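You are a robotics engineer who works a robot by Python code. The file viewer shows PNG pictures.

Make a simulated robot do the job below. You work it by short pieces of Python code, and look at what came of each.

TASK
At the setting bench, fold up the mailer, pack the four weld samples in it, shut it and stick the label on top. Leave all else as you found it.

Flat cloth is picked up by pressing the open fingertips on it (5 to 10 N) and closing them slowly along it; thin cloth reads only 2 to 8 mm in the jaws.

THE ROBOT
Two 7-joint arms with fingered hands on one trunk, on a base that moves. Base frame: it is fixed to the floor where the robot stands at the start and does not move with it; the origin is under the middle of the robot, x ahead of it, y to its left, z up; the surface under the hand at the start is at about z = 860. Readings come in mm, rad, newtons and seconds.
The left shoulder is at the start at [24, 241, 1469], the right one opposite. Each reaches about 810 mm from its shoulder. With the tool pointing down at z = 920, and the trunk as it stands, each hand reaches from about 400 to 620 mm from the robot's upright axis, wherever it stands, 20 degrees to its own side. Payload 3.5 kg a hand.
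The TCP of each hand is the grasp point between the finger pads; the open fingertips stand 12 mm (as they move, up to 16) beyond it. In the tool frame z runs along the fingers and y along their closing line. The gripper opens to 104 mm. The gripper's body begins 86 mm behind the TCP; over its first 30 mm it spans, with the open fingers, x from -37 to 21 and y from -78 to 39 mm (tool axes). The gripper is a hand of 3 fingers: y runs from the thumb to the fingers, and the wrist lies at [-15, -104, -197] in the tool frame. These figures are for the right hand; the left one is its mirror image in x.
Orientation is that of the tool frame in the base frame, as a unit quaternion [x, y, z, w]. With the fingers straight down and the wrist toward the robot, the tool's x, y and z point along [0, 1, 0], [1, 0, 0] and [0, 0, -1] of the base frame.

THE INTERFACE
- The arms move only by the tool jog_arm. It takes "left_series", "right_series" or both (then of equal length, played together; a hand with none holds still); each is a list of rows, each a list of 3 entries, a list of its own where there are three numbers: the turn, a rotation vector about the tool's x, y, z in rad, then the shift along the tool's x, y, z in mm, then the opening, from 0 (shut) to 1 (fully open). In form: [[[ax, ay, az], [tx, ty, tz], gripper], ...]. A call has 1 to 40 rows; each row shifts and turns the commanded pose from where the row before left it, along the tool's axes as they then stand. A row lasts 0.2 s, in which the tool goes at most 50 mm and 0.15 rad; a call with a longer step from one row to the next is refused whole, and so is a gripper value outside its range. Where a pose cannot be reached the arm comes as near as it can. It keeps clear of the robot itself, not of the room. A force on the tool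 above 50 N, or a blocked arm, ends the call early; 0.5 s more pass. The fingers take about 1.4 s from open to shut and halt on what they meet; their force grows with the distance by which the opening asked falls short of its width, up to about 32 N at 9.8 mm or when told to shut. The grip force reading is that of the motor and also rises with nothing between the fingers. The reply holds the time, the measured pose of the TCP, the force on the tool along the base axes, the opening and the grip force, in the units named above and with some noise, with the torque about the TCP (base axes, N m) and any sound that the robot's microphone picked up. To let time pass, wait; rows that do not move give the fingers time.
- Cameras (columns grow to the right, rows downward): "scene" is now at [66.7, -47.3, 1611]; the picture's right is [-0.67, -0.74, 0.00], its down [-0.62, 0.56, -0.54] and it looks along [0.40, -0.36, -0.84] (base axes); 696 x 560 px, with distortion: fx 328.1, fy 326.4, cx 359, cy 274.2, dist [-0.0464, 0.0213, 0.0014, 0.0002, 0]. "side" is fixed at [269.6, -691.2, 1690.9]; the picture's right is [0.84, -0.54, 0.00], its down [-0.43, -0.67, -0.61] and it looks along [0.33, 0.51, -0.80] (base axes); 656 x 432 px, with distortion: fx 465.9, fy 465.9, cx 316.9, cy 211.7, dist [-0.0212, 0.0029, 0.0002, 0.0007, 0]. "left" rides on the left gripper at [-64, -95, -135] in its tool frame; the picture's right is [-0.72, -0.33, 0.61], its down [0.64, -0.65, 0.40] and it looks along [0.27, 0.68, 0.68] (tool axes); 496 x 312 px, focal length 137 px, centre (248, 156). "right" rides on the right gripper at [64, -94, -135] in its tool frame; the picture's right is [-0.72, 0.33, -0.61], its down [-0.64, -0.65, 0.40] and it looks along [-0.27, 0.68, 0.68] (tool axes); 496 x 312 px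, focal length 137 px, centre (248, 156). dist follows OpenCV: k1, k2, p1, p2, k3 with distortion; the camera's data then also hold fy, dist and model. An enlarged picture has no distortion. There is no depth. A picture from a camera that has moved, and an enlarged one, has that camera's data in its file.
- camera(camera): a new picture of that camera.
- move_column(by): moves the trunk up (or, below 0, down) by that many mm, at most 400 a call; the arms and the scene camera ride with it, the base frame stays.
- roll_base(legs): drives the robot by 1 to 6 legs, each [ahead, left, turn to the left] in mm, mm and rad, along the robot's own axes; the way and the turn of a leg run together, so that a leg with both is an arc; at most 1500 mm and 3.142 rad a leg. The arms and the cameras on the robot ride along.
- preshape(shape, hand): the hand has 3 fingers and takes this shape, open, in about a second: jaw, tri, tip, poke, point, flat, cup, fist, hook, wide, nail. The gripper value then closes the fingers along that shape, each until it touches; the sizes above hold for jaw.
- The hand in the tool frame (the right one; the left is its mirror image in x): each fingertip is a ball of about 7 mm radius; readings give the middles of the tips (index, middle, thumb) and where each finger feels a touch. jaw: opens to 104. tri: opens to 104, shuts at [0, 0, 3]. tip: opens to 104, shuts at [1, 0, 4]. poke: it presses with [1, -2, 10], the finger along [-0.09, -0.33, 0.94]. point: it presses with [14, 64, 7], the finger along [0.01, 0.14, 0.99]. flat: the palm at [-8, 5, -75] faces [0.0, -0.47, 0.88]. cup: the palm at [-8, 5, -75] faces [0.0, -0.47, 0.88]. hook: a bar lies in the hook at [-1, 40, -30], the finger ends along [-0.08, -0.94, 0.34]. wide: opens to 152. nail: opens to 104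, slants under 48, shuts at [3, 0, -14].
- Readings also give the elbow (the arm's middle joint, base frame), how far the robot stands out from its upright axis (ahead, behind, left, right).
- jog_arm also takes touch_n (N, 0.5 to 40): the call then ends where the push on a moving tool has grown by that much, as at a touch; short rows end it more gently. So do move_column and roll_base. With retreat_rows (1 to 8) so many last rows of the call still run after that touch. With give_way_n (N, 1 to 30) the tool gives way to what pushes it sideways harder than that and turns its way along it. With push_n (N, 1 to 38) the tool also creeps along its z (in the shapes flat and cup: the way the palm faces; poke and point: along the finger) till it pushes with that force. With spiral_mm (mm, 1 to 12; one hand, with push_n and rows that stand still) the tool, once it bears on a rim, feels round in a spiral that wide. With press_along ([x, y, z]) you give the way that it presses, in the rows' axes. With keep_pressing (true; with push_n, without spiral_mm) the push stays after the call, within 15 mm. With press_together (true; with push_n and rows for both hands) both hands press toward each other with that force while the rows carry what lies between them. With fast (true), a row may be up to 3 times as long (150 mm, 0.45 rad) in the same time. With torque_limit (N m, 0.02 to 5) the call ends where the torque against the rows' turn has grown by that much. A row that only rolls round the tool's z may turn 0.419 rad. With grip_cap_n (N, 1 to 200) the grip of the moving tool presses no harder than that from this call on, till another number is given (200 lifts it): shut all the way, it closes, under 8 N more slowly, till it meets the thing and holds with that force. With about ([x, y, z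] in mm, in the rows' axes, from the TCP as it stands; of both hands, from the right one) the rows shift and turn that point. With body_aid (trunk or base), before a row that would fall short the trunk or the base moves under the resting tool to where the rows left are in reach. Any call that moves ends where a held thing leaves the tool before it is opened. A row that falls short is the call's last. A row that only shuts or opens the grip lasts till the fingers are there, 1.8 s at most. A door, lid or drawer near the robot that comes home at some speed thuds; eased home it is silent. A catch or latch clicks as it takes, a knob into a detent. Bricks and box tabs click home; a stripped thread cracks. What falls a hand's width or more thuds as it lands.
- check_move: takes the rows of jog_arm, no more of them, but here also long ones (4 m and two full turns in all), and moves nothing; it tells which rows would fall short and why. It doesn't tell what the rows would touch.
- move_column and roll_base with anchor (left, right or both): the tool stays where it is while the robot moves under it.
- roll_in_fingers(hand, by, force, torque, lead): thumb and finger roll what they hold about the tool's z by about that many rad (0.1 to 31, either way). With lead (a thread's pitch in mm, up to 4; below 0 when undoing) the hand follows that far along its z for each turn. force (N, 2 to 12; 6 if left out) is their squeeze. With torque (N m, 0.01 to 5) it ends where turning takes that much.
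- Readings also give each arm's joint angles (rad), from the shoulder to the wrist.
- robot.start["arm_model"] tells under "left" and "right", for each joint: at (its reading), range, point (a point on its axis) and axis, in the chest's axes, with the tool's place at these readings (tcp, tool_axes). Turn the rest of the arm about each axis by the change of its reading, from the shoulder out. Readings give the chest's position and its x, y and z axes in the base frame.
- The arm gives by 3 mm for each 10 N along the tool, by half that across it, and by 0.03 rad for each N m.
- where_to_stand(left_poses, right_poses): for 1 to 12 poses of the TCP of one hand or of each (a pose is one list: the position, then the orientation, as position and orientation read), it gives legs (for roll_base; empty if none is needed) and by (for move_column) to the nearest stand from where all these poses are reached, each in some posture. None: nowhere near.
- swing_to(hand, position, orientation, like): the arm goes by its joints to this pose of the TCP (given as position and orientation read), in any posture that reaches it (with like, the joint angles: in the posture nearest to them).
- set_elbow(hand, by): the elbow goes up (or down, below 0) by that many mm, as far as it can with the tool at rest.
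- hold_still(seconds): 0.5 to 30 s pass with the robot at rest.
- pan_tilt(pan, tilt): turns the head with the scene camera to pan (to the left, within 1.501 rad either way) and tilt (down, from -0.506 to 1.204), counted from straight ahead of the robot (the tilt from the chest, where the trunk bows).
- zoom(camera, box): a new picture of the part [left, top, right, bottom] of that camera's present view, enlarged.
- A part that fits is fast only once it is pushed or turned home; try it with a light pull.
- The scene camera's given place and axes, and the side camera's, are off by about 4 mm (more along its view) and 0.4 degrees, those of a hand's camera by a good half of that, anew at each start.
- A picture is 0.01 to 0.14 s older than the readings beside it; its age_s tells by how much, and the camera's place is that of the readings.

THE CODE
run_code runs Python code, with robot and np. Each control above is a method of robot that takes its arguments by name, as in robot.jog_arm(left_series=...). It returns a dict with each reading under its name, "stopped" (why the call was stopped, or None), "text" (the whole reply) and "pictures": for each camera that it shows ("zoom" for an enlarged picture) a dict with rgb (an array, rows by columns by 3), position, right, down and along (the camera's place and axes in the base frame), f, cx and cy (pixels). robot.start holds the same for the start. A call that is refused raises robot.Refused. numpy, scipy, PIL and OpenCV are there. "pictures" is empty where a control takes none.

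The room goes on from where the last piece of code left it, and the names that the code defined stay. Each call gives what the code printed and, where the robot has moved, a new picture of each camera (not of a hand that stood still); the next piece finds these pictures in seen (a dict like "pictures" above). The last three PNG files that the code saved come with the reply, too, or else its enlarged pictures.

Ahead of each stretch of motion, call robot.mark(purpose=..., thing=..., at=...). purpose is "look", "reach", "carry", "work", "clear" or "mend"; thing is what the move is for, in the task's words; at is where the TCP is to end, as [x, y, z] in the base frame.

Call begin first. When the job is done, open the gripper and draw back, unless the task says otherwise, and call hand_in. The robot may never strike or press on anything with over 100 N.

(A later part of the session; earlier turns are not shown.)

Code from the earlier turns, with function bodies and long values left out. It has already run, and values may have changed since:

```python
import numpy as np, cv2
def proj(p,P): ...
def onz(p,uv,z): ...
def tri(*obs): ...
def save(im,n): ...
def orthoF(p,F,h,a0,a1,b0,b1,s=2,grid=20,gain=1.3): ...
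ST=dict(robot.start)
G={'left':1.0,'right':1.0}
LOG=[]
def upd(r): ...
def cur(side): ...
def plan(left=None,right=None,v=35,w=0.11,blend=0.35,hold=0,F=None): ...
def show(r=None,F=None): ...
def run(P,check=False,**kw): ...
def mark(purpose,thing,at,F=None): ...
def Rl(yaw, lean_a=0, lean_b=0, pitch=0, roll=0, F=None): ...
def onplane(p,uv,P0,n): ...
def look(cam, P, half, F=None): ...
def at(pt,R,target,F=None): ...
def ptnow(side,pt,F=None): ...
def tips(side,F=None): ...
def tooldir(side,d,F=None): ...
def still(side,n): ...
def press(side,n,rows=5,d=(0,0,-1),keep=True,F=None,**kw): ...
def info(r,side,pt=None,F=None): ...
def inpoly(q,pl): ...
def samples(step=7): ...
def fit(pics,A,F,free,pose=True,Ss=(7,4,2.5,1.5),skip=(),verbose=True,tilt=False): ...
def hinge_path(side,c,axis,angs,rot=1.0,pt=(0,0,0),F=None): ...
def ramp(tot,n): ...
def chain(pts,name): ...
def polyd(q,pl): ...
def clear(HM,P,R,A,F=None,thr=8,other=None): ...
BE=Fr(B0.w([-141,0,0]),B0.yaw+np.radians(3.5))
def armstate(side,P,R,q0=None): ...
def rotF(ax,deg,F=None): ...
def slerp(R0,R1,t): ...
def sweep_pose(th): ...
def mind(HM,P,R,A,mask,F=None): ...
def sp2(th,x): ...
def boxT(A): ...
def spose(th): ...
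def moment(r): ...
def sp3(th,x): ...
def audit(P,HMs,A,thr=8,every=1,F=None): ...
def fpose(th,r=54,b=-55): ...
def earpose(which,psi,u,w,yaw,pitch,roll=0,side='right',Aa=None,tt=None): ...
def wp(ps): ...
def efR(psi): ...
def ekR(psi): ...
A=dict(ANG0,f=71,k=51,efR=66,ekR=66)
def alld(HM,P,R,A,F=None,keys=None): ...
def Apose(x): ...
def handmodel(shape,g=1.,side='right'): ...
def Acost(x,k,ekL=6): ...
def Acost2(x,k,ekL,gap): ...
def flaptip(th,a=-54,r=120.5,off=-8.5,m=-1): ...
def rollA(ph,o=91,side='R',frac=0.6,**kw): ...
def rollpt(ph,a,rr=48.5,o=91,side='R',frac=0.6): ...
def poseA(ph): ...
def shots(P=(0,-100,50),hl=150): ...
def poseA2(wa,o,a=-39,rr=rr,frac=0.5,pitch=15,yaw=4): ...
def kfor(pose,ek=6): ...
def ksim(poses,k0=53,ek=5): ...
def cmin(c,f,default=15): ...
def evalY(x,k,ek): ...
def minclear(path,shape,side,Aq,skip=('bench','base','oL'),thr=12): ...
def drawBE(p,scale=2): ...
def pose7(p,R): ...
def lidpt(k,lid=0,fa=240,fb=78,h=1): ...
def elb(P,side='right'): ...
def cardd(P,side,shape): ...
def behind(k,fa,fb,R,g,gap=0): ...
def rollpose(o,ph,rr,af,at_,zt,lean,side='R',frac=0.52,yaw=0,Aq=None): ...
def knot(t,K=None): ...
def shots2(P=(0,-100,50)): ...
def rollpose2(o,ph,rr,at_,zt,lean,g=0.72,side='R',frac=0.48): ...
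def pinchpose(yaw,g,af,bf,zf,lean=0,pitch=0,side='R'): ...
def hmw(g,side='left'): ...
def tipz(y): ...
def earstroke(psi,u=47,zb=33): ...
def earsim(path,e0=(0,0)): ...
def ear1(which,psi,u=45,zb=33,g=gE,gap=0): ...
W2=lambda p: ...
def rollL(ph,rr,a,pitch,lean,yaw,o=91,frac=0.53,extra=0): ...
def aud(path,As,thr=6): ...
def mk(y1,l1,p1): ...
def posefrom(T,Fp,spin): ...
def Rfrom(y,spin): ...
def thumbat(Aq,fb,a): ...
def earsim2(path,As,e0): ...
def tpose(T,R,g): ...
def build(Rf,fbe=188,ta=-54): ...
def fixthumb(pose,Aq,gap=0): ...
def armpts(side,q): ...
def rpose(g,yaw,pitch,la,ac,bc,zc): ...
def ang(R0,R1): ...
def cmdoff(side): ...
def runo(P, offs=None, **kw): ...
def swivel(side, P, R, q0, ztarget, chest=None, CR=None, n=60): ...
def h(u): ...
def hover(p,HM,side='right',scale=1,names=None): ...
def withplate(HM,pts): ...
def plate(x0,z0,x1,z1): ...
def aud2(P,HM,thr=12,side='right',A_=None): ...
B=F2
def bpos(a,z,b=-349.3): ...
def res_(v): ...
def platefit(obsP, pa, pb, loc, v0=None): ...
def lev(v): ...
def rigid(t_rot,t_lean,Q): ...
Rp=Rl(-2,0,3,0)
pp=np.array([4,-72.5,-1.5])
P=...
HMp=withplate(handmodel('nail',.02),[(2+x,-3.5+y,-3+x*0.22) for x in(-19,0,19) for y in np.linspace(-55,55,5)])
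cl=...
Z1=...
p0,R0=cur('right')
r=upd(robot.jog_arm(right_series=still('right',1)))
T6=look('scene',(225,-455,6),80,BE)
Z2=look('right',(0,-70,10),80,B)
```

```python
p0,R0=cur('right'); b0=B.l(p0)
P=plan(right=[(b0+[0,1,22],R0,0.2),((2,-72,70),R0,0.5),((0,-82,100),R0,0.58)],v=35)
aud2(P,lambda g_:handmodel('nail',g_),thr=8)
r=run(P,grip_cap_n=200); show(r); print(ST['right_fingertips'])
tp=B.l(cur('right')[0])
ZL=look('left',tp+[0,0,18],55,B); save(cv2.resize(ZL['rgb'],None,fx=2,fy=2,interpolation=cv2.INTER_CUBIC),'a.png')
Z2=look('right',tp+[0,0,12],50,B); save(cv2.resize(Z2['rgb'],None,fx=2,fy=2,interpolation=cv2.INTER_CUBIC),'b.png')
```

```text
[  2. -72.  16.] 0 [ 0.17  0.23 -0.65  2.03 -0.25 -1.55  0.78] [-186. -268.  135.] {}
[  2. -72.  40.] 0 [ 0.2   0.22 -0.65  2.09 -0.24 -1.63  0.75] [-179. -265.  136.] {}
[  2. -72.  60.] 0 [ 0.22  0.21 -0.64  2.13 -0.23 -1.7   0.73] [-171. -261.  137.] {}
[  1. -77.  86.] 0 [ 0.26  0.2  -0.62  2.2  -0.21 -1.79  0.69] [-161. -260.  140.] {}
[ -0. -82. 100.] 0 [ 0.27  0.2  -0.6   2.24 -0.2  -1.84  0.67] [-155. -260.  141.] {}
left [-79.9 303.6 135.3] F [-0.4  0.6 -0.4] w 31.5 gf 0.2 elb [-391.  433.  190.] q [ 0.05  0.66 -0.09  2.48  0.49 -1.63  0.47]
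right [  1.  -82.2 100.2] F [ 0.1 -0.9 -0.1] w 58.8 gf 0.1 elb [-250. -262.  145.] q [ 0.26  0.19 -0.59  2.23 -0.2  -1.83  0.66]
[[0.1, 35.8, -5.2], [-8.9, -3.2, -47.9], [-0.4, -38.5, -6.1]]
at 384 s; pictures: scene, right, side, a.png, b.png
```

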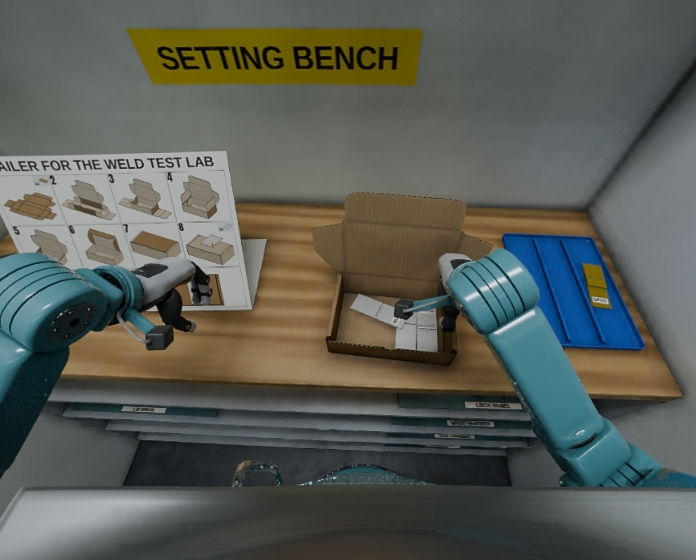

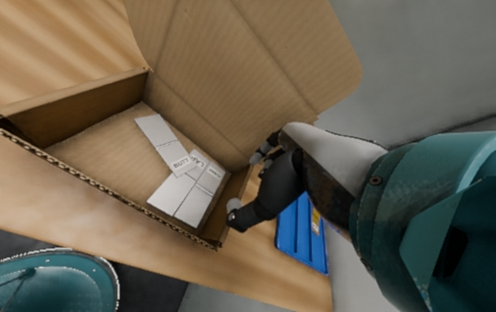

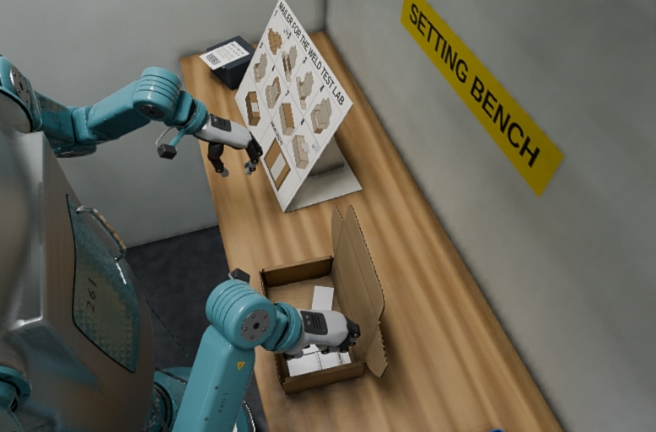

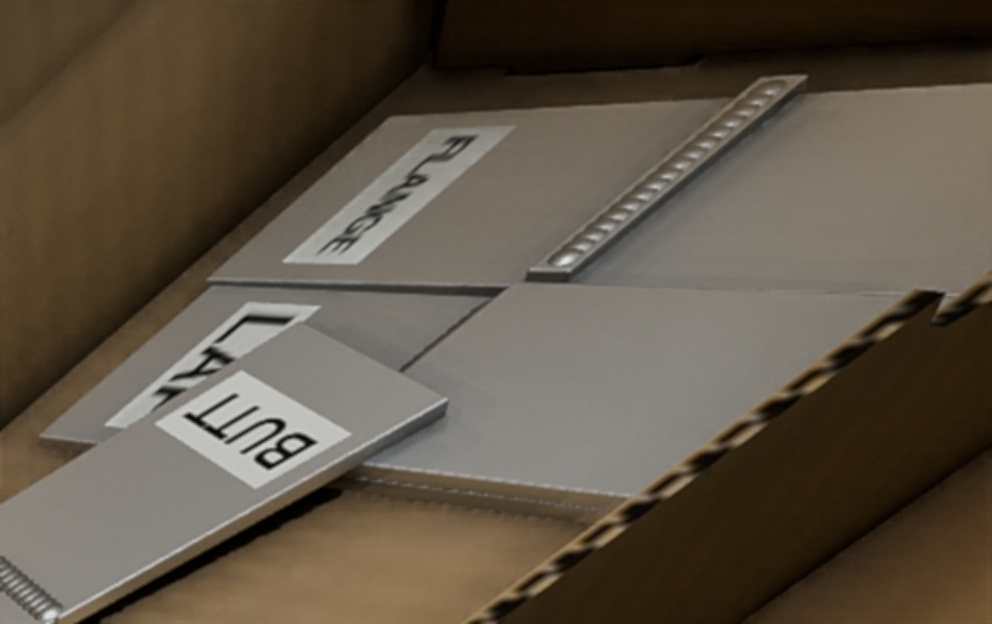

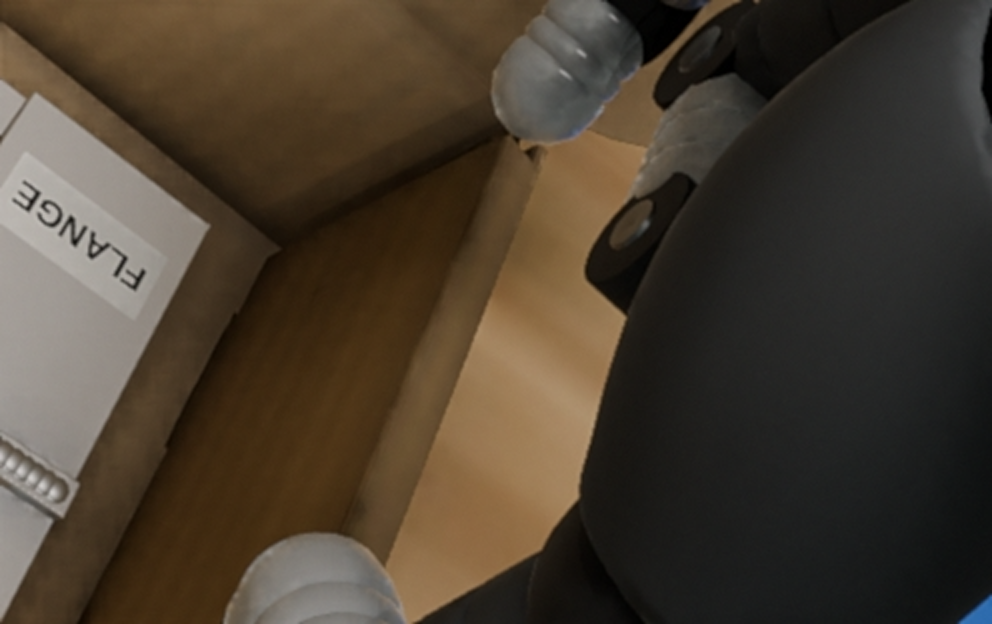

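```python
p0,R0=cur('right')
Za=look('right',B.l(p0+R0@np.array([0,-42,-10])),26,B); save(cv2.resize(Za['rgb'],None,fx=2,fy=2,interpolation=cv2.INTER_CUBIC),'a.png')
Zb=look('right',B.l(p0+R0@np.array([0,42,-12])),30,B); save(cv2.resize(np.clip(Zb['rgb']*1.5,0,255).astype(np.uint8),None,fx=2,fy=2,interpolation=cv2.INTER_CUBIC),'b.png')
Zc=look('scene',B.l(p0+R0@np.array([0,0,-10])),50,B); save(np.clip(Zc['rgb']*1.6,0,255).astype(np.uint8),'c.png')
```

```text
at 384 s; pictures: a.png, b.png, c.png
```

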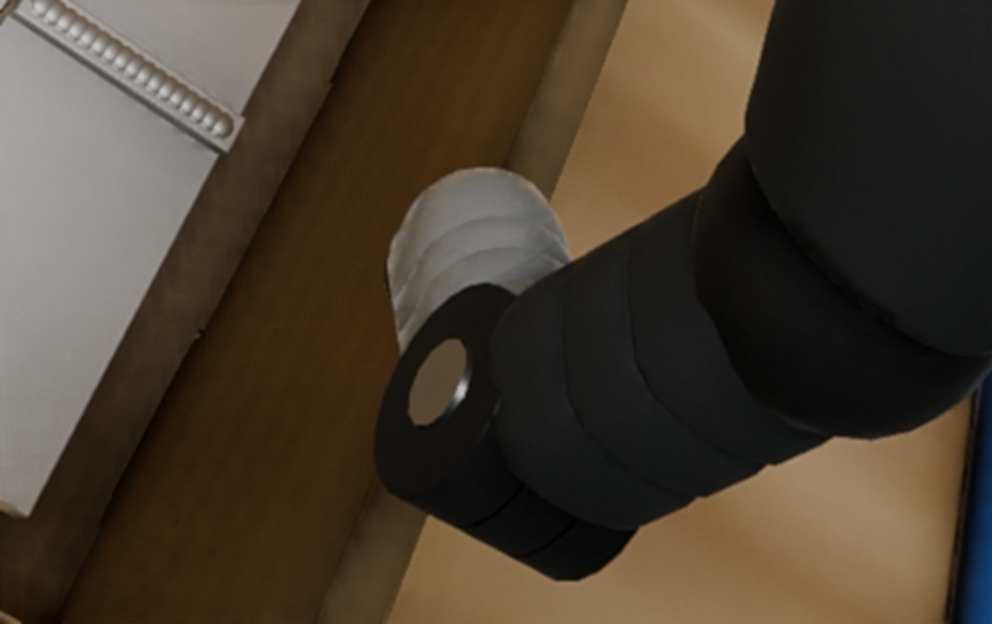

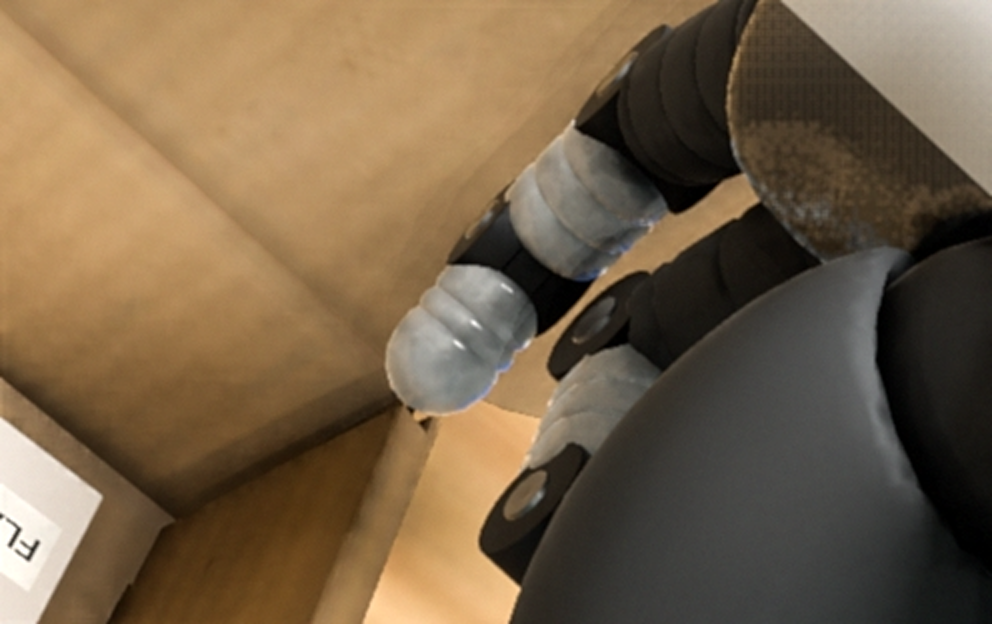

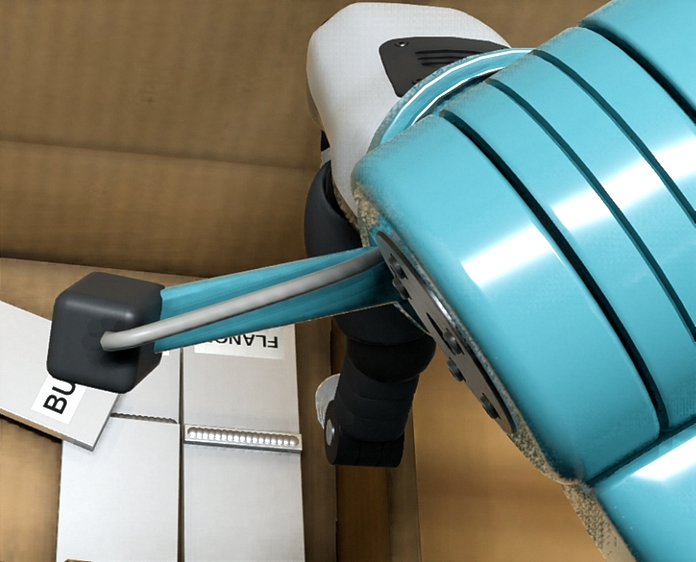

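```python
p0,R0=cur('right')
def tplane(p,u,x): return (R0.T@(onplane(p,h(u),p0+R0@np.array([x,0,0.]),R0[:,0])-p0)).round(1)
for x in (7,9,11): print('thumb DIP',tplane(Za,(438,382),x))
print('thumb ball',tplane(Za,(476,256),-0.4),'index ball',tplane(Zb,(440,358),0.1))
for x in (7,9,11): print('index DIP',tplane(Zb,(487,215),x),'PIP',tplane(Zb,(617,75),x+2))
for l in LOG:
    if l.get('right_shape')=='nail' or l.get('left_shape')=='nail':
        for s_ in('left','right'):
            if l.get(s_+'_shape')=='nail' and l.get(s_+'_touch'): print(s_,l[s_+'_gripper_width'],l[s_+'_grip_force'],l[s_+'_fingertips'][0],l[s_+'_fingertips'][2],l[s_+'_touch'])
```

```text
thumb DIP [  7.  -53.5 -19.8]
thumb DIP [  9.  -55.1 -23.8]
thumb DIP [ 11.  -56.6 -27.9]
thumb ball [ -0.4 -34.9  -1.6] index ball [ 0.1 39.4 -2.5]
index DIP [  7.   54.1 -12.5] PIP [  9.   64.1 -34.2]
index DIP [  9.   48.9 -16.7] PIP [ 11.   58.3 -37.9]
index DIP [ 11.   43.7 -21. ] PIP [ 13.   52.5 -41.5]
right 46.0 0.1 [0.6, 32.4, -13.8] [0.7, -31.0, -13.5] [[-1.9, 28.5, -7.3], None, None]
right 44.8 0.1 [0.9, 29.3, -13.8] [0.7, -31.0, -13.5] [[2.2, 27.0, -6.8], None, None]
right 43.8 0.1 [0.8, 28.8, -13.9] [0.7, -31.0, -13.5] [[4.9, 25.4, -7.3], None, [-3.4, -24.8, -5.6]]
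right 46.2 0.0 [1.0, 32.7, -13.1] [0.7, -31.3, -15.4] [[-0.5, 28.1, -8.4], None, None]
right 43.6 0.0 [1.4, 28.6, -15.1] [1.3, -30.9, -14.3] [[-3.4, 23.4, -8.4], None, None]
right 48.0 0.0 [0.6, 30.9, -13.8] [0.0, -30.9, -14.2] [None, None, [1.0, -28.9, -18.8]]
right 45.5 0.0 [0.6, 30.9, -13.8] [0.9, -30.6, -14.6] [None, None, [2.3, -27.1, -19.6]]
right 46.3 0.1 [0.6, 30.9, -13.8] [1.5, -31.7, -15.0] [None, None, [3.0, -26.2, -19.4]]
right 45.7 0.1 [0.6, 30.9, -13.8] [1.5, -31.7, -15.0] [None, None, [3.0, -25.4, -17.5]]
right 45.9 0.0 [0.6, 30.9, -13.8] [1.5, -31.7, -15.0] [None, None, [4.7, -25.8, -17.4]]
right 46.7 0.0 [0.6, 30.9, -13.8] [1.5, -31.7, -15.0] [None, None, [2.9, -25.9, -18.5]]
right 45.9 0.0 [0.6, 30.9, -13.8] [1.5, -30.7, -14.7] [None, None, [4.2, -25.1, -16.8]]
right 44.9 0.0 [0.6, 30.9, -13.8] [1.2, -30.8, -13.9] [None, None, [2.7, -24.7, -19.0]]
right 45.9 0.1 [0.6, 30.9, -13.8] [1.4, -31.2, -15.0] [None, None, [4.3, -25.4, -18.9]]
right 45.3 0.1 [0.6, 30.9, -13.8] [1.3, -30.4, -14.5] [None, None, [2.6, -25.2, -18.4]]
right 46.0 0.0 [0.6, 30.9, -13.8] [1.2, -31.3, -15.0] [None, None, [3.5, -25.1, -18.6]]
right 46.0 0.0 [0.6, 30.9, -13.8] [0.5, -29.5, -15.5] [None, None, [-3.1, -24.9, -7.1]]
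right 46.0 0.0 [0.6, 30.9, -13.8] [1.3, -31.7, -14.8] [None, None, [7.0, -26.4, -8.0]]
right 46.0 0.0 [0.6, 30.9, -13.8] [1.3, -31.7, -14.8] [None, None, [7.2, -25.5, -8.3]]
right 46.2 0.1 [0.6, 30.9, -13.8] [1.3, -31.7, -14.8] [None, None, [-1.4, -25.1, -5.6]]
right 44.9 0.0 [0.6, 30.9, -13.8] [1.2, -31.1, -13.3] [None, None, [-1.9, -26.3, -5.2]]
right 46.0 0.0 [0.6, 30.9, -13.8] [0.9, -31.4, -15.4] [None, None, [-2.4, -25.5, -6.0]]
right 46.5 0.1 [0.6, 30.9, -13.8] [0.0, -32.2, -14.5] [None, None, [5.7, -28.5, -17.5]]
right 46.0 0.0 [0.6, 30.9, -13.8] [1.1, -31.0, -14.5] [None, None, [7.5, -26.4, -8.1]]
right 46.0 0.0 [0.6, 30.9, -13.8] [1.1, -31.0, -14.5] [None, None, [6.4, -33.8, -8.0]]
right 45.6 0.0 [0.6, 30.9, -13.8] [1.0, -30.4, -15.1] [None, None, [5.3, -34.6, -9.0]]
right 45.1 0.0 [0.6, 30.9, -13.8] [1.8, -31.1, -15.0] [[5.5, 27.1, -6.7], None, [-2.6, -25.3, -6.8]]
right 45.4 0.1 [0.6, 30.9, -13.8] [0.4, -30.9, -15.5] [[4.1, 26.5, -5.9], None, [-3.4, -24.8, -7.0]]
right 45.1 0.0 [0.7, 31.3, -14.9] [0.4, -30.9, -15.5] [[4.1, 27.5, -6.8], None, [-1.7, -24.1, -5.7]]
right 45.9 0.0 [0.7, 31.3, -14.9] [0.4, -30.9, -15.5] [[3.8, 28.1, -6.1], None, [-2.0, -25.6, -7.2]]
right 45.4 0.1 [0.7, 30.8, -14.6] [1.0, -30.7, -14.0] [[4.4, 27.1, -5.6], None, [-1.6, -25.6, -5.6]]
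right 44.4 0.2 [0.7, 30.8, -14.6] [1.2, -30.8, -14.8] [[5.1, 26.7, -7.4], None, [-2.1, -25.1, -7.2]]
right 16.6 0.1 [2.4, 15.8, -14.5] [3.1, -16.3, -15.7] [[6.4, 15.0, -7.2], None, None]
right 2.7 5.1 [4.1, 4.4, -13.7] [3.4, -11.7, -14.6] [[0.5, 1.2, -8.6], None, [-0.4, -5.9, -8.8]]
right 1.0 5.0 [4.1, 4.4, -13.7] [1.8, -10.7, -15.0] [[0.1, -0.6, -9.2], None, [1.0, -6.8, -7.0]]
right 0.0 4.8 [4.2, 5.2, -13.3] [3.3, -11.0, -15.3] [[0.9, 0.1, -7.8], None, [-0.7, -6.3, -7.3]]
right 0.2 5.1 [4.2, 5.2, -13.3] [3.3, -11.0, -15.3] [[-0.7, 0.4, -8.0], None, [0.0, -6.4, -8.1]]
at 384 s; pictures: none, as the robot has not moved
```

```python
RS=Rl(-9.6,0,6,-2,F=BE); ax=np.array([np.cos(np.radians(-9.6)),np.sin(np.radians(-9.6)),0]); cS=np.array([247.3,-458.8,0])
def spos(z,s=2.5): return at((0,-1.35,4),RS,cS+ax*s+[0,0,z],BE)   # midpoint of the nail edges
pre=spos(26); print(pre)
p0,R0=cur('right')
P=plan(right=[((10,-185,100),slerp(R0,RS,.3),0.58),(B.l(BE.w((215,-400,80))),slerp(R0,RS,.9),.58),(B.l(BE.w(pre+[-2,4,16])),RS,.58),(B.l(BE.w(pre)),RS,.58)],v=40,w=0.14)
HMn=handmodel('nail',.58); q=ST['right_joint angles']; ok=True
for p,R,g_ in P['right']:
    q,e,el=armstate('right',p,R,q); c=clear(HMn,p,R,A,thr=15); wb=(BE.l(p+HMn[0]@R.T)[:,1]-HMn[1]).min()
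    print(BE.l(p).round(0),round(e),q.round(2),BE.l(B.w(el)).round(0),round(wb),c); ok&=(e<2) and wb>-505 and BE.l(B.w(el))[1]>-415 and min(list(c.values())+[99])>6
if ok:
    mark('reach','SPOT weld sample',spos(5),BE)
    r=run(P); show(r,BE); print(tips('right',BE))
    Z1=look('scene',(247,-458,12),60,BE); save(Z1['rgb'],'a.png')
    Z2=look('right',(247,-458,12),65,BE); save(cv2.resize(Z2['rgb'],None,fx=2,fy=2,interpolation=cv2.INTER_CUBIC),'b.png')
```

```text
[ 251.2329 -459.0509   29.9548]
[ 111. -117.  100.] 0 [ 0.25  0.23 -0.55  2.26 -0.17 -1.83  0.65] [-161. -270.  141.] -161 {'index/dR': 8.8, 'index/lid': 8.8}
[ 111. -151.  100.] 0 [ 0.21  0.3  -0.46  2.3  -0.09 -1.8   0.62] [-170. -294.  144.] -192 {'index/dR': 5.8}
[ 113. -190.  100.] 0 [ 0.17  0.38 -0.35  2.32  0.   -1.76  0.59] [-181. -320.  150.] -229 {'index/dR': 9.9}
[ 124. -227.   98.] 0 [ 0.15  0.45 -0.25  2.29  0.1  -1.7   0.55] [-186. -342.  158.] -265 {}
[ 142. -261.   94.] 0 [ 0.16  0.5  -0.16  2.21  0.18 -1.63  0.5 ] [-184. -358.  166.] -298 {}
[ 160. -296.   91.] 0 [ 0.17  0.55 -0.1   2.11  0.26 -1.56  0.45] [-179. -371.  174.] -331 {}
[ 178. -330.   87.] 0 [ 0.2   0.59 -0.05  2.01  0.32 -1.49  0.39] [-173. -383.  183.] -364 {}
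[ 196. -365.   84.] 0 [ 0.24  0.62 -0.02  1.88  0.37 -1.42  0.33] [-164. -392.  192.] -397 {}
[ 215. -398.   78.] 0 [ 0.29  0.65 -0.    1.74  0.42 -1.34  0.26] [-153. -399.  201.] -430 {}
[ 233. -429.   62.] 0 [ 0.35  0.66 -0.01  1.57  0.45 -1.24  0.18] [-141. -401.  208.] -460 {}
[ 248. -454.   46.] 0 [ 0.41  0.66 -0.03  1.4   0.47 -1.15  0.1 ] [-127. -400.  214.] -484 {}
[ 251. -459.   30.] 0 [ 0.42  0.65 -0.03  1.33  0.47 -1.09  0.08] [-124. -397.  213.] -489 {}
at 384 s; pictures: none, as the robot has not moved
```

```python
P=plan(right=[((-10,-130,98),slerp(R0,RS,.15),0.58),((-5,-200,98),slerp(R0,RS,.3),0.58),(B.l(BE.w((215,-400,80))),slerp(R0,RS,.9),.58),(B.l(BE.w(pre+[-2,4,16])),RS,.58),(B.l(BE.w(pre)),RS,.58)],v=42,w=0.14)
q=ST['right_joint angles']; ok=True
for p,R,g_ in P['right']:
    q,e,el=armstate('right',p,R,q); c=clear(HMn,p,R,A,thr=15); wb=(BE.l(p+HMn[0]@R.T)[:,1]-HMn[1]).min()
    ok&=(e<2) and wb>-505 and BE.l(B.w(el))[1]>-415 and min(list(c.values())+[99])>8
print(ok)
if ok:
    mark('reach','SPOT weld sample',spos(5),BE)
    r=run(P); show(r,BE); print(tips('right',BE))
    Z1=look('scene',(247,-458,12),60,BE); save(Z1['rgb'],'a.png')
    Z2=look('right',(247,-458,12),65,BE); save(cv2.resize(Z2['rgb'],None,fx=2,fy=2,interpolation=cv2.INTER_CUBIC),'b.png')
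```

```text
True
left [ 63.6 291.4 135.4] F [-0.6  0.8 -0.2] w 31.5 gf 0.1 elb [-235.  447.  190.] q [ 0.05  0.66 -0.09  2.48  0.49 -1.63  0.47]
right [ 250.6 -459.8   29.4] F [ 0.2 -0.4 -0.4] w 60.3 gf 0.0 elb [-125. -397.  217.] q [ 0.42  0.65 -0.04  1.34  0.48 -1.09  0.08]
[[ 287.1 -465.8   32.1]
 [ 247.4 -463.2   78. ]
 [ 212.7 -453.1   36. ]]
at 387 s; pictures: scene, right, side, a.png, b.png
```

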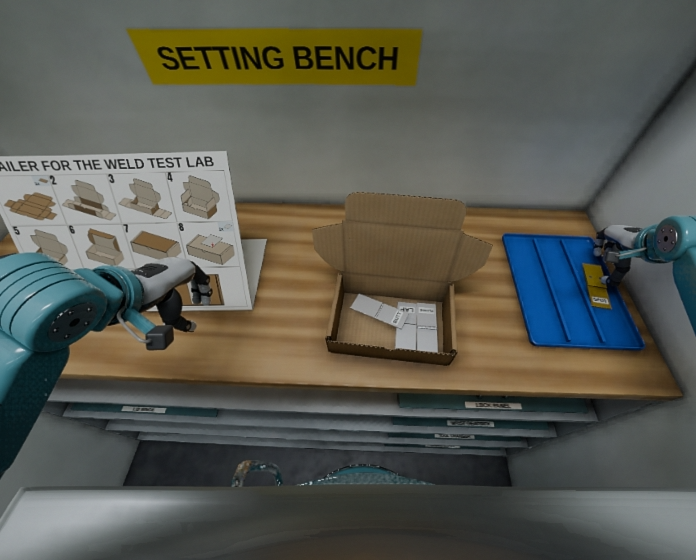

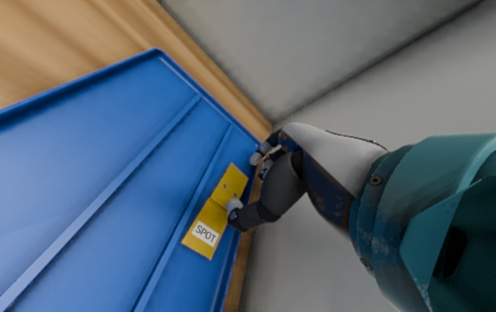

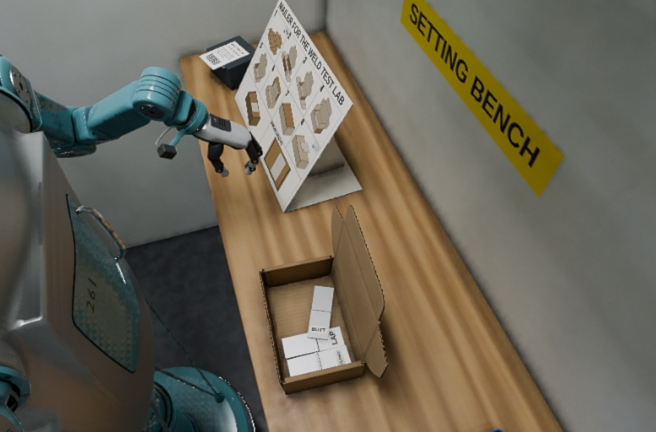

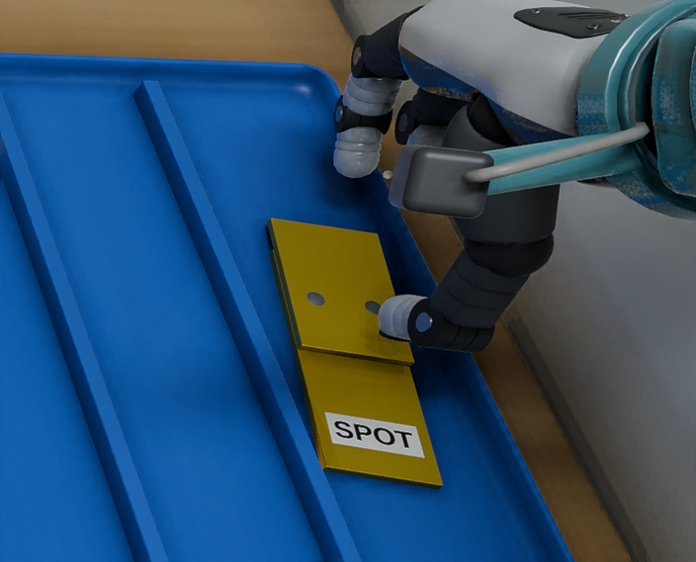

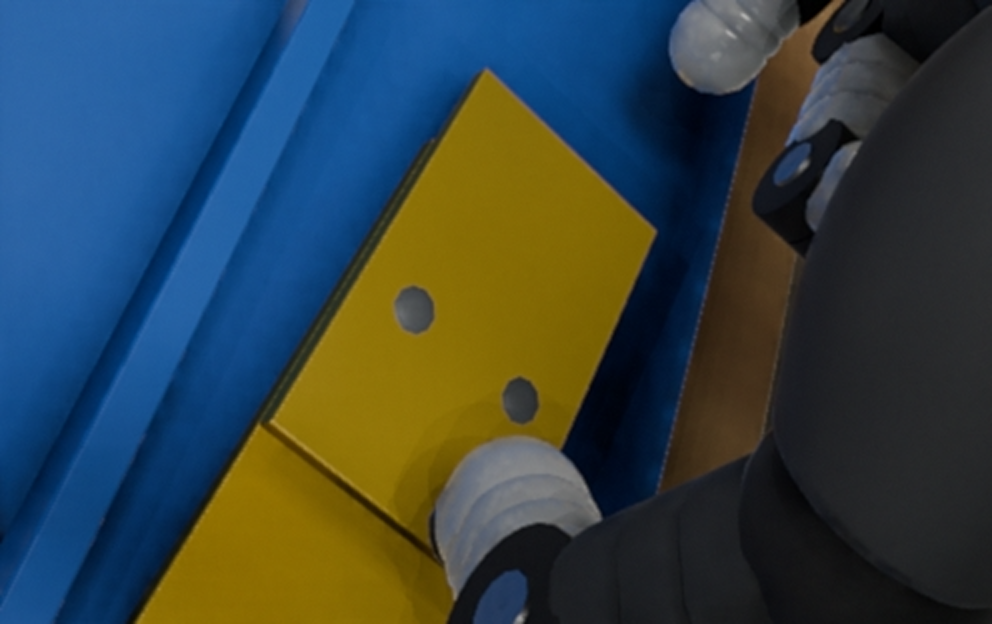

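```python
C={}
for n,u2,u1 in [('bl',(486,68),(272,219)),('br',(657,231),(378,234)),('sl',(273,421),(301,346)),('spot1',(414,310),(316,299))]:
    X,res=tri((Z2,h(u2)),(Z1,u1)); print(n,BE.l(X).round(1),res,'hand@8.3',BE.l(onz(Z2,h(u2),868.3)).round(1),'scene@8.3',BE.l(onz(Z1,u1,868.3)).round(1))
p0,R0=cur('right')
for i,n in((0,'index'),(2,'thumb')):
    X=p0+R0@np.array(ST['right_fingertips'][i]); print(n,(proj(Z2,X)*2+.5).round(0),proj(Z1,X).round(0))
```

```text
bl [ 283.5 -448.1    4.3] [0.7 0.7] hand@8.3 [ 281.5 -446.     8.3] scene@8.3 [ 279.5 -444.6    8.3]
br [ 284.8 -494.6   -6.2] [0.1 0.1] hand@8.3 [ 275.1 -483.6    8.3] scene@8.3 [ 273.4 -481.6    8.3]
sl [ 224.8 -438.4    2.7] [0.2 0.2] hand@8.3 [ 222.7 -436.     8.3] scene@8.3 [ 221.  -433.6    8.3]
spot1 [ 245.8 -451.1    3.4] [0. 0.] hand@8.3 [ 243.5 -448.4    8.3] scene@8.3 [ 242.2 -446.9    8.3]
index [702.  62.] [358. 165.]
thumb [503. 546.] [413. 322.]
at 387 s; pictures: none, as the robot has not moved
```

```python
p0,R0=cur('right')
r=run({'right':[(p0+BE.R@np.array([0.3,0.6,-z]),R0,0.58) for z in (6,12,16)]})
r=press('right',3,rows=6,keep=False,F=BE); info(r,'right',F=BE); print(ST['right_fingertips'])
for t in ST.get('right_touch') or []:
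    if t is not None: print(ptnow('right',t,BE).round(1))
Z1=look('scene',(247,-458,8),50,BE); save(Z1['rgb'],'a.png')
Z2=look('right',(247,-458,8),60,BE); save(cv2.resize(Z2['rgb'],None,fx=2,fy=2,interpolation=cv2.INTER_CUBIC),'b.png')
```

```text
left_mean force: [-0.14, -0.24, -0.19]
   right_mean force: [-0.01, 0.26, 0.4]
   right_touch: [-, -, [-2.1, -35.7, 3.8]]
left [ 63.4 291.7 135.4] F [ 0.3 -0.5 -1.4] w 31.5 gf 0.0 elb [-235.  447.  190.] q [ 0.05  0.66 -0.09  2.48  0.49 -1.63  0.47]
right [ 251.1 -458.4   10.4] F [-0.5  0.7  2.4] w 60.3 gf 0.1 elb [-121. -394.  208.] q [ 0.42  0.63 -0.05  1.28  0.47 -1.03  0.07]
right tips [[287.6, -464.3, 13.1], [247.9, -461.7, 59.0], [213.3, -451.7, 17.0]] touch [None, None, [-2.1, -35.7, 3.8]] meanF [-0.08  0.25  0.4 ] 
[[-0.1, 37.0, -3.2], [-8.9, -3.2, -47.9], [-0.4, -38.5, -6.1]]
[ 215.4 -454.8    7.3]
at 389 s; pictures: scene, right, side, a.png, b.png
```

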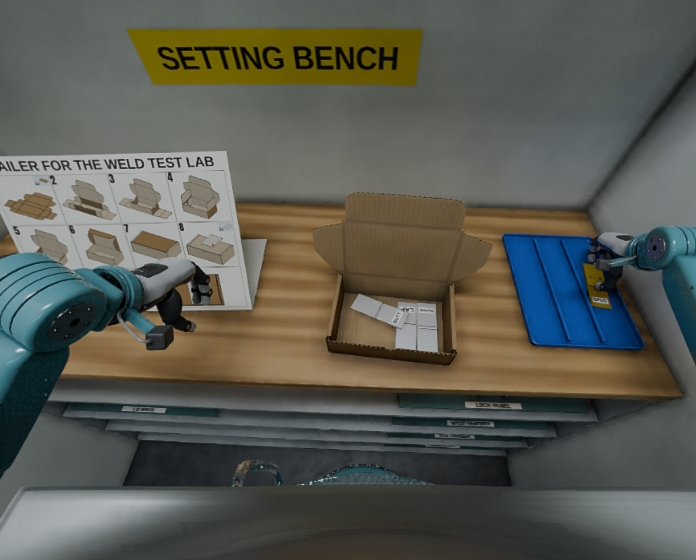

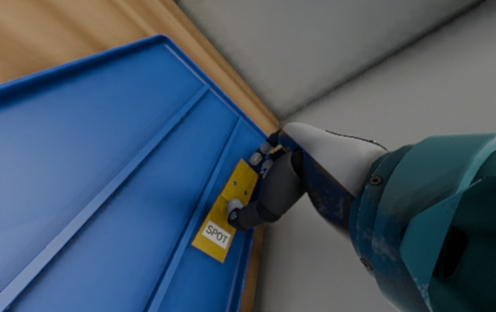

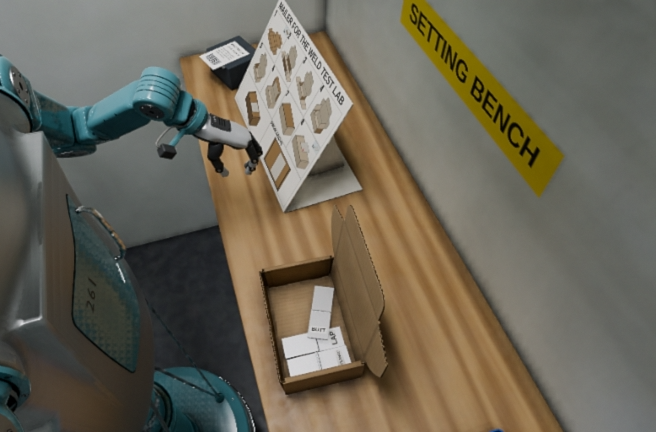

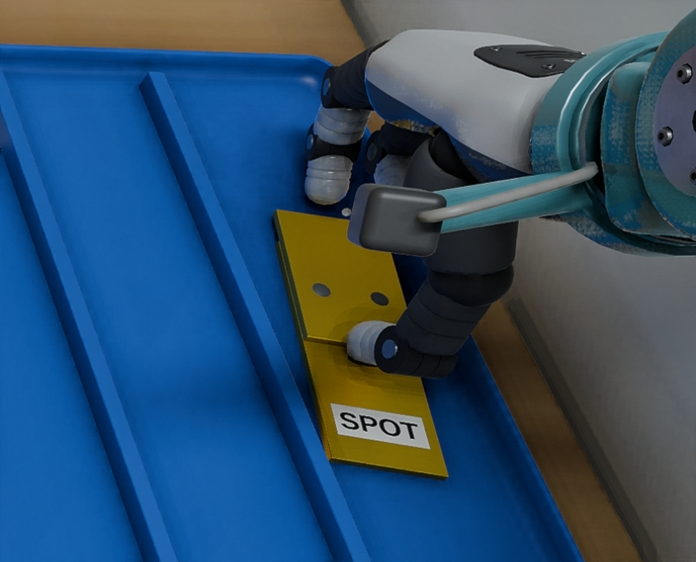

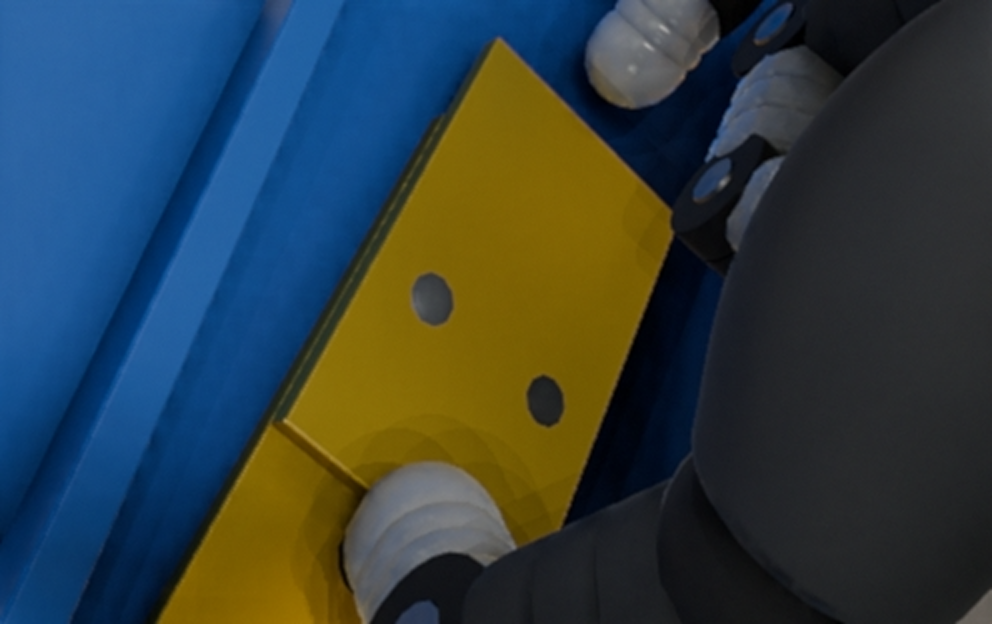

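```python
p0,R0=cur('right')
r=run({'right':[(p0+[0,0,-z],R0,g_) for z,g_ in ((0.9,0.545),(2.4,0.53),(3.7,0.515),(4.3,0.50),(4.3,0.50))]},grip_cap_n=7); show(r,BE); info(r,'right',F=BE); print(ST['right_fingertips'])
for t in r.get('right_touch') or []:
    if t is not None: print(ptnow('right',t,BE).round(1))
Z1=look('scene',(247,-458,8),50,BE); save(Z1['rgb'],'a.png')
Z2=look('right',(247,-458,8),60,BE); save(cv2.resize(Z2['rgb'],None,fx=2,fy=2,interpolation=cv2.INTER_CUBIC),'b.png')
```

```text
right_touch: [[0.9, 29.0, -3.7], -, [0.3, -32.1, -1.3]]
left [ 63.2 291.8 135.3] F [-0.5 -0.1  0.3] w 31.5 gf 0.1 elb [-235.  447.  190.] q [ 0.05  0.66 -0.09  2.48  0.49 -1.63  0.47]
right [ 251.2 -458.8    7.9] F [-1.8  0.2  6.3] w 57.5 gf 5.4 elb [-122. -391.  209.] q [ 0.42  0.63 -0.05  1.27  0.46 -1.02  0.07]
right tips [[282.7, -464.2, 13.8], [248.8, -462.2, 63.1], [217.4, -452.3, 16.5]] touch [[0.9, 29.0, -3.7], None, [0.3, -32.1, -1.3]] meanF None 
[[-0.7, 31.8, -6.4], [-9.6, -2.7, -54.5], [-0.1, -34.6, -8.1]]
[ 280.1 -462.5   11. ]
[ 219.7 -453.     9.7]
at 391 s; pictures: scene, side, a.png, b.png
```

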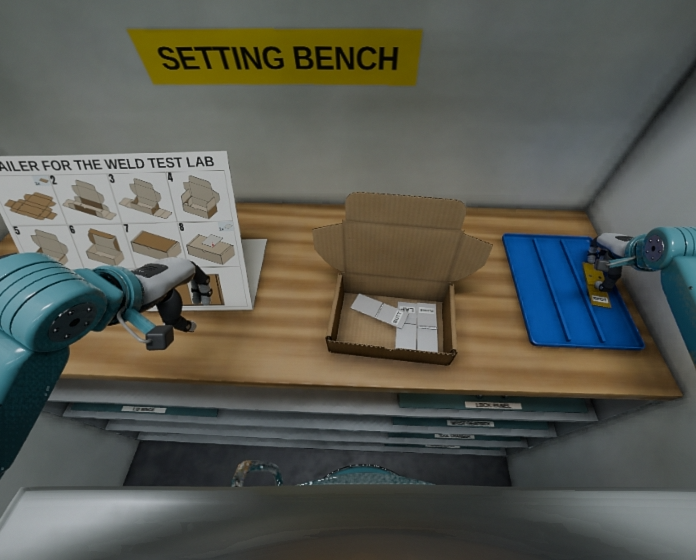

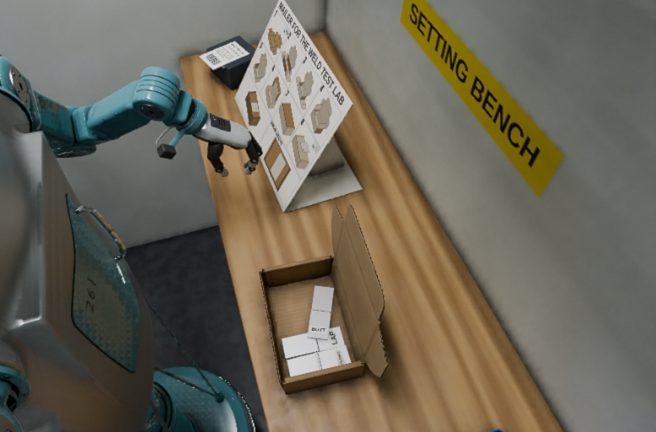

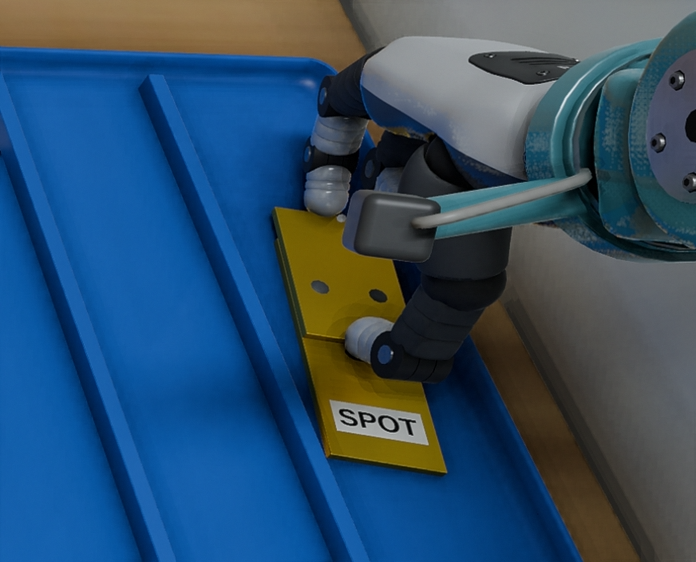

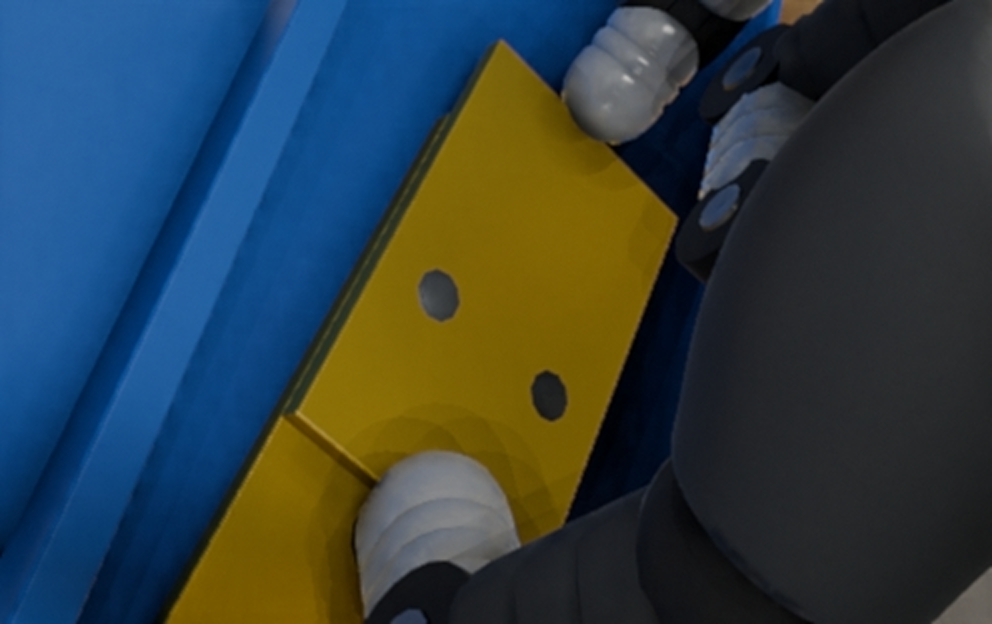

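```python
p0,R0=cur('right'); G['right']=0.0
r=upd(robot.jog_arm(right_series=still('right',1),grip_cap_n=7)); info(r,'right',F=BE); print(ST['right_gripper_width'],ST['right_grip_force'],ST['right_fingertips'])
mark('carry','SPOT weld sample',(-35,25,10))
r=run({'right':[(p0+[0,0,z],R0,0.0) for z in (2,5,10,16)]}); show(r,BE); info(r,'right',F=BE); print(ST['right_fingertips'])
Z1=look('scene',(237,-458,15),60,BE); save(Z1['rgb'],'a.png')
Z2=look('right',(237,-458,15),75,BE); save(cv2.resize(Z2['rgb'],None,fx=2,fy=2,interpolation=cv2.INTER_CUBIC),'b.png')
```

```text
right tips [[283.2, -463.3, 14.5], [248.5, -462.2, 62.8], [217.2, -452.2, 16.1]] touch [[1.1, 27.7, -2.0], None, [0.2, -31.9, -2.0]] meanF [-1.99 -0.02  5.62] 
57.0 4.8 [[0.1, 32.3, -7.4], [-9.6, -2.7, -54.5], [-0.1, -34.6, -8.1]]
STOPPED: stopped in row 4 (right hand): the held thing left the tool; the commanded pose is now the measured one
left [ 63.7 291.5 135.4] F [ 0.2  0.1 -0.4] w 31.5 gf 0.1 elb [-235.  447.  190.] q [ 0.05  0.66 -0.09  2.48  0.49 -1.63  0.47]
right [ 249.3 -457.7   16.8] F [-0.5 -0.   0.2] w 53.6 gf 6.9 elb [-128. -394.  209.] q [ 0.41  0.64 -0.04  1.31  0.47 -1.05  0.08]
right tips [[277.0, -459.9, 25.9], [247.0, -459.9, 75.5], [221.8, -451.8, 28.3]] touch None meanF None 
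[[1.5, 27.6, -9.7], [-8.7, -2.6, -58.1], [0.0, -28.2, -11.2]]
at 395 s; pictures: scene, right, side, a.png, b.png
```

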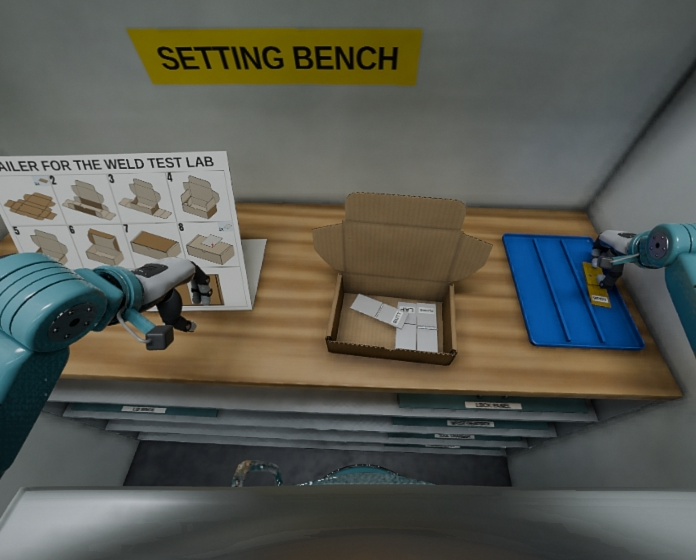

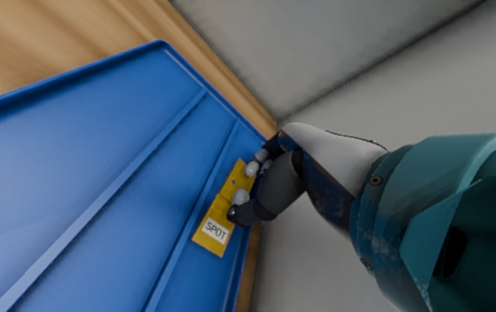

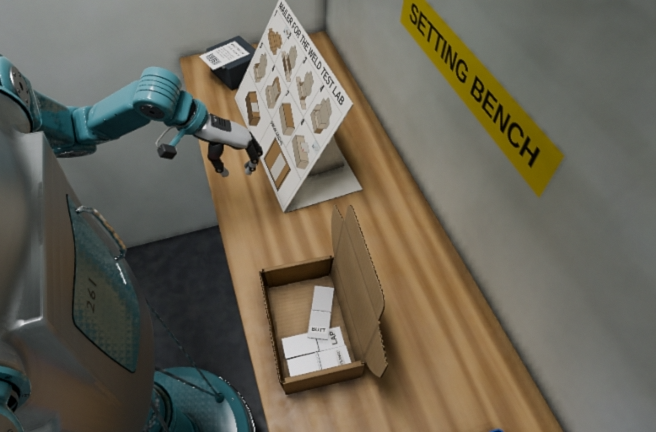

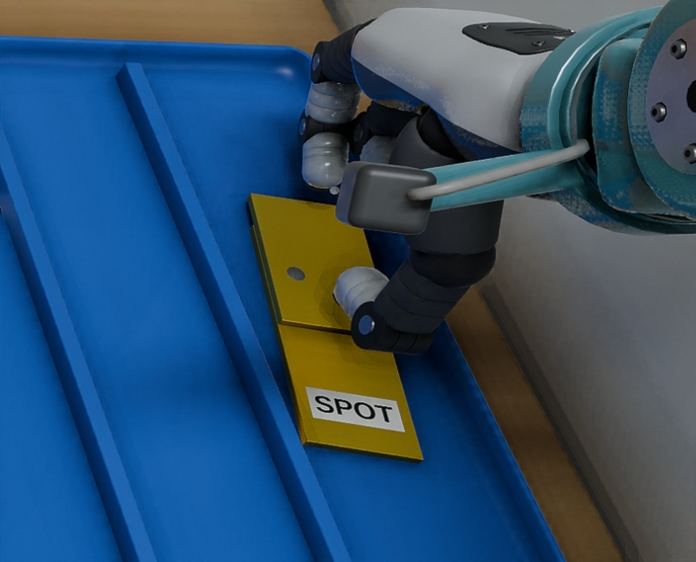

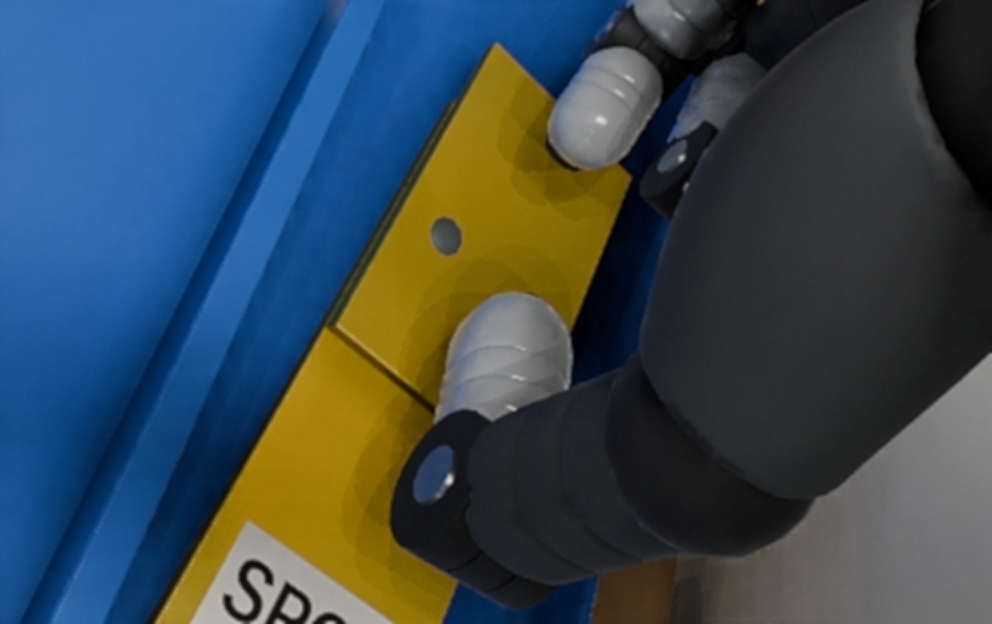

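```python
for n,u,z in [('bl',(251,194),8.3),('sl',(280,322),8.3),('fl',(305,442),6),('fr',(423,459),6)]: print(n,BE.l(onz(Z1,u,860+z)).round(1))
for n,u,z in [('bl',(496,43),8.3),('br',(631,177),8.3),('sl',(334,324),8.3),('lower end',(457,100),6)]: print(n,'hand',BE.l(onz(Z2,h(u),860+z)).round(1))
p0,R0=cur('right')
Zd=look('right',(272,-444,6),14,BE); save(cv2.resize(Zd['rgb'],None,fx=2,fy=2,interpolation=cv2.INTER_CUBIC),'a.png')
Ze=look('right',(172,-440,6),28,BE); save(cv2.resize(Ze['rgb'],None,fx=2,fy=2,interpolation=cv2.INTER_CUBIC),'b.png')
Tn=look('scene',(230,-390,8),150,BE); save(orthoF(Tn,BE,13.3,70,370,-510,-270,s=2.5,grid=20),'c.png')
for l in LOG[::-1]:
    if l.get('left_shape')=='wide' and l['left_gripper_width']>90: print(l['left_gripper_width'],l['left_fingertips'])
```

```text
bl [ 283.1 -444.6    8.3]
sl [ 223.8 -433.4    8.3]
fl [ 174.6 -424.9    6. ]
fr [ 169.  -462.8    6. ]
bl hand [ 285.6 -446.4    8.3]
br hand [ 279.3 -484.1    8.3]
sl hand [ 226.2 -435.8    8.3]
lower end hand [ 272.1 -444.     6. ]
130.9 [[-6.0, 71.9, -6.5], [11.0, 72.1, -3.8], [2.6, -72.7, -6.3]]
150.7 [[-6.1, 81.5, -14.2], [11.1, 81.5, -13.4], [0.9, -83.3, -14.7]]
at 396 s; pictures: a.png, b.png, c.png
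```

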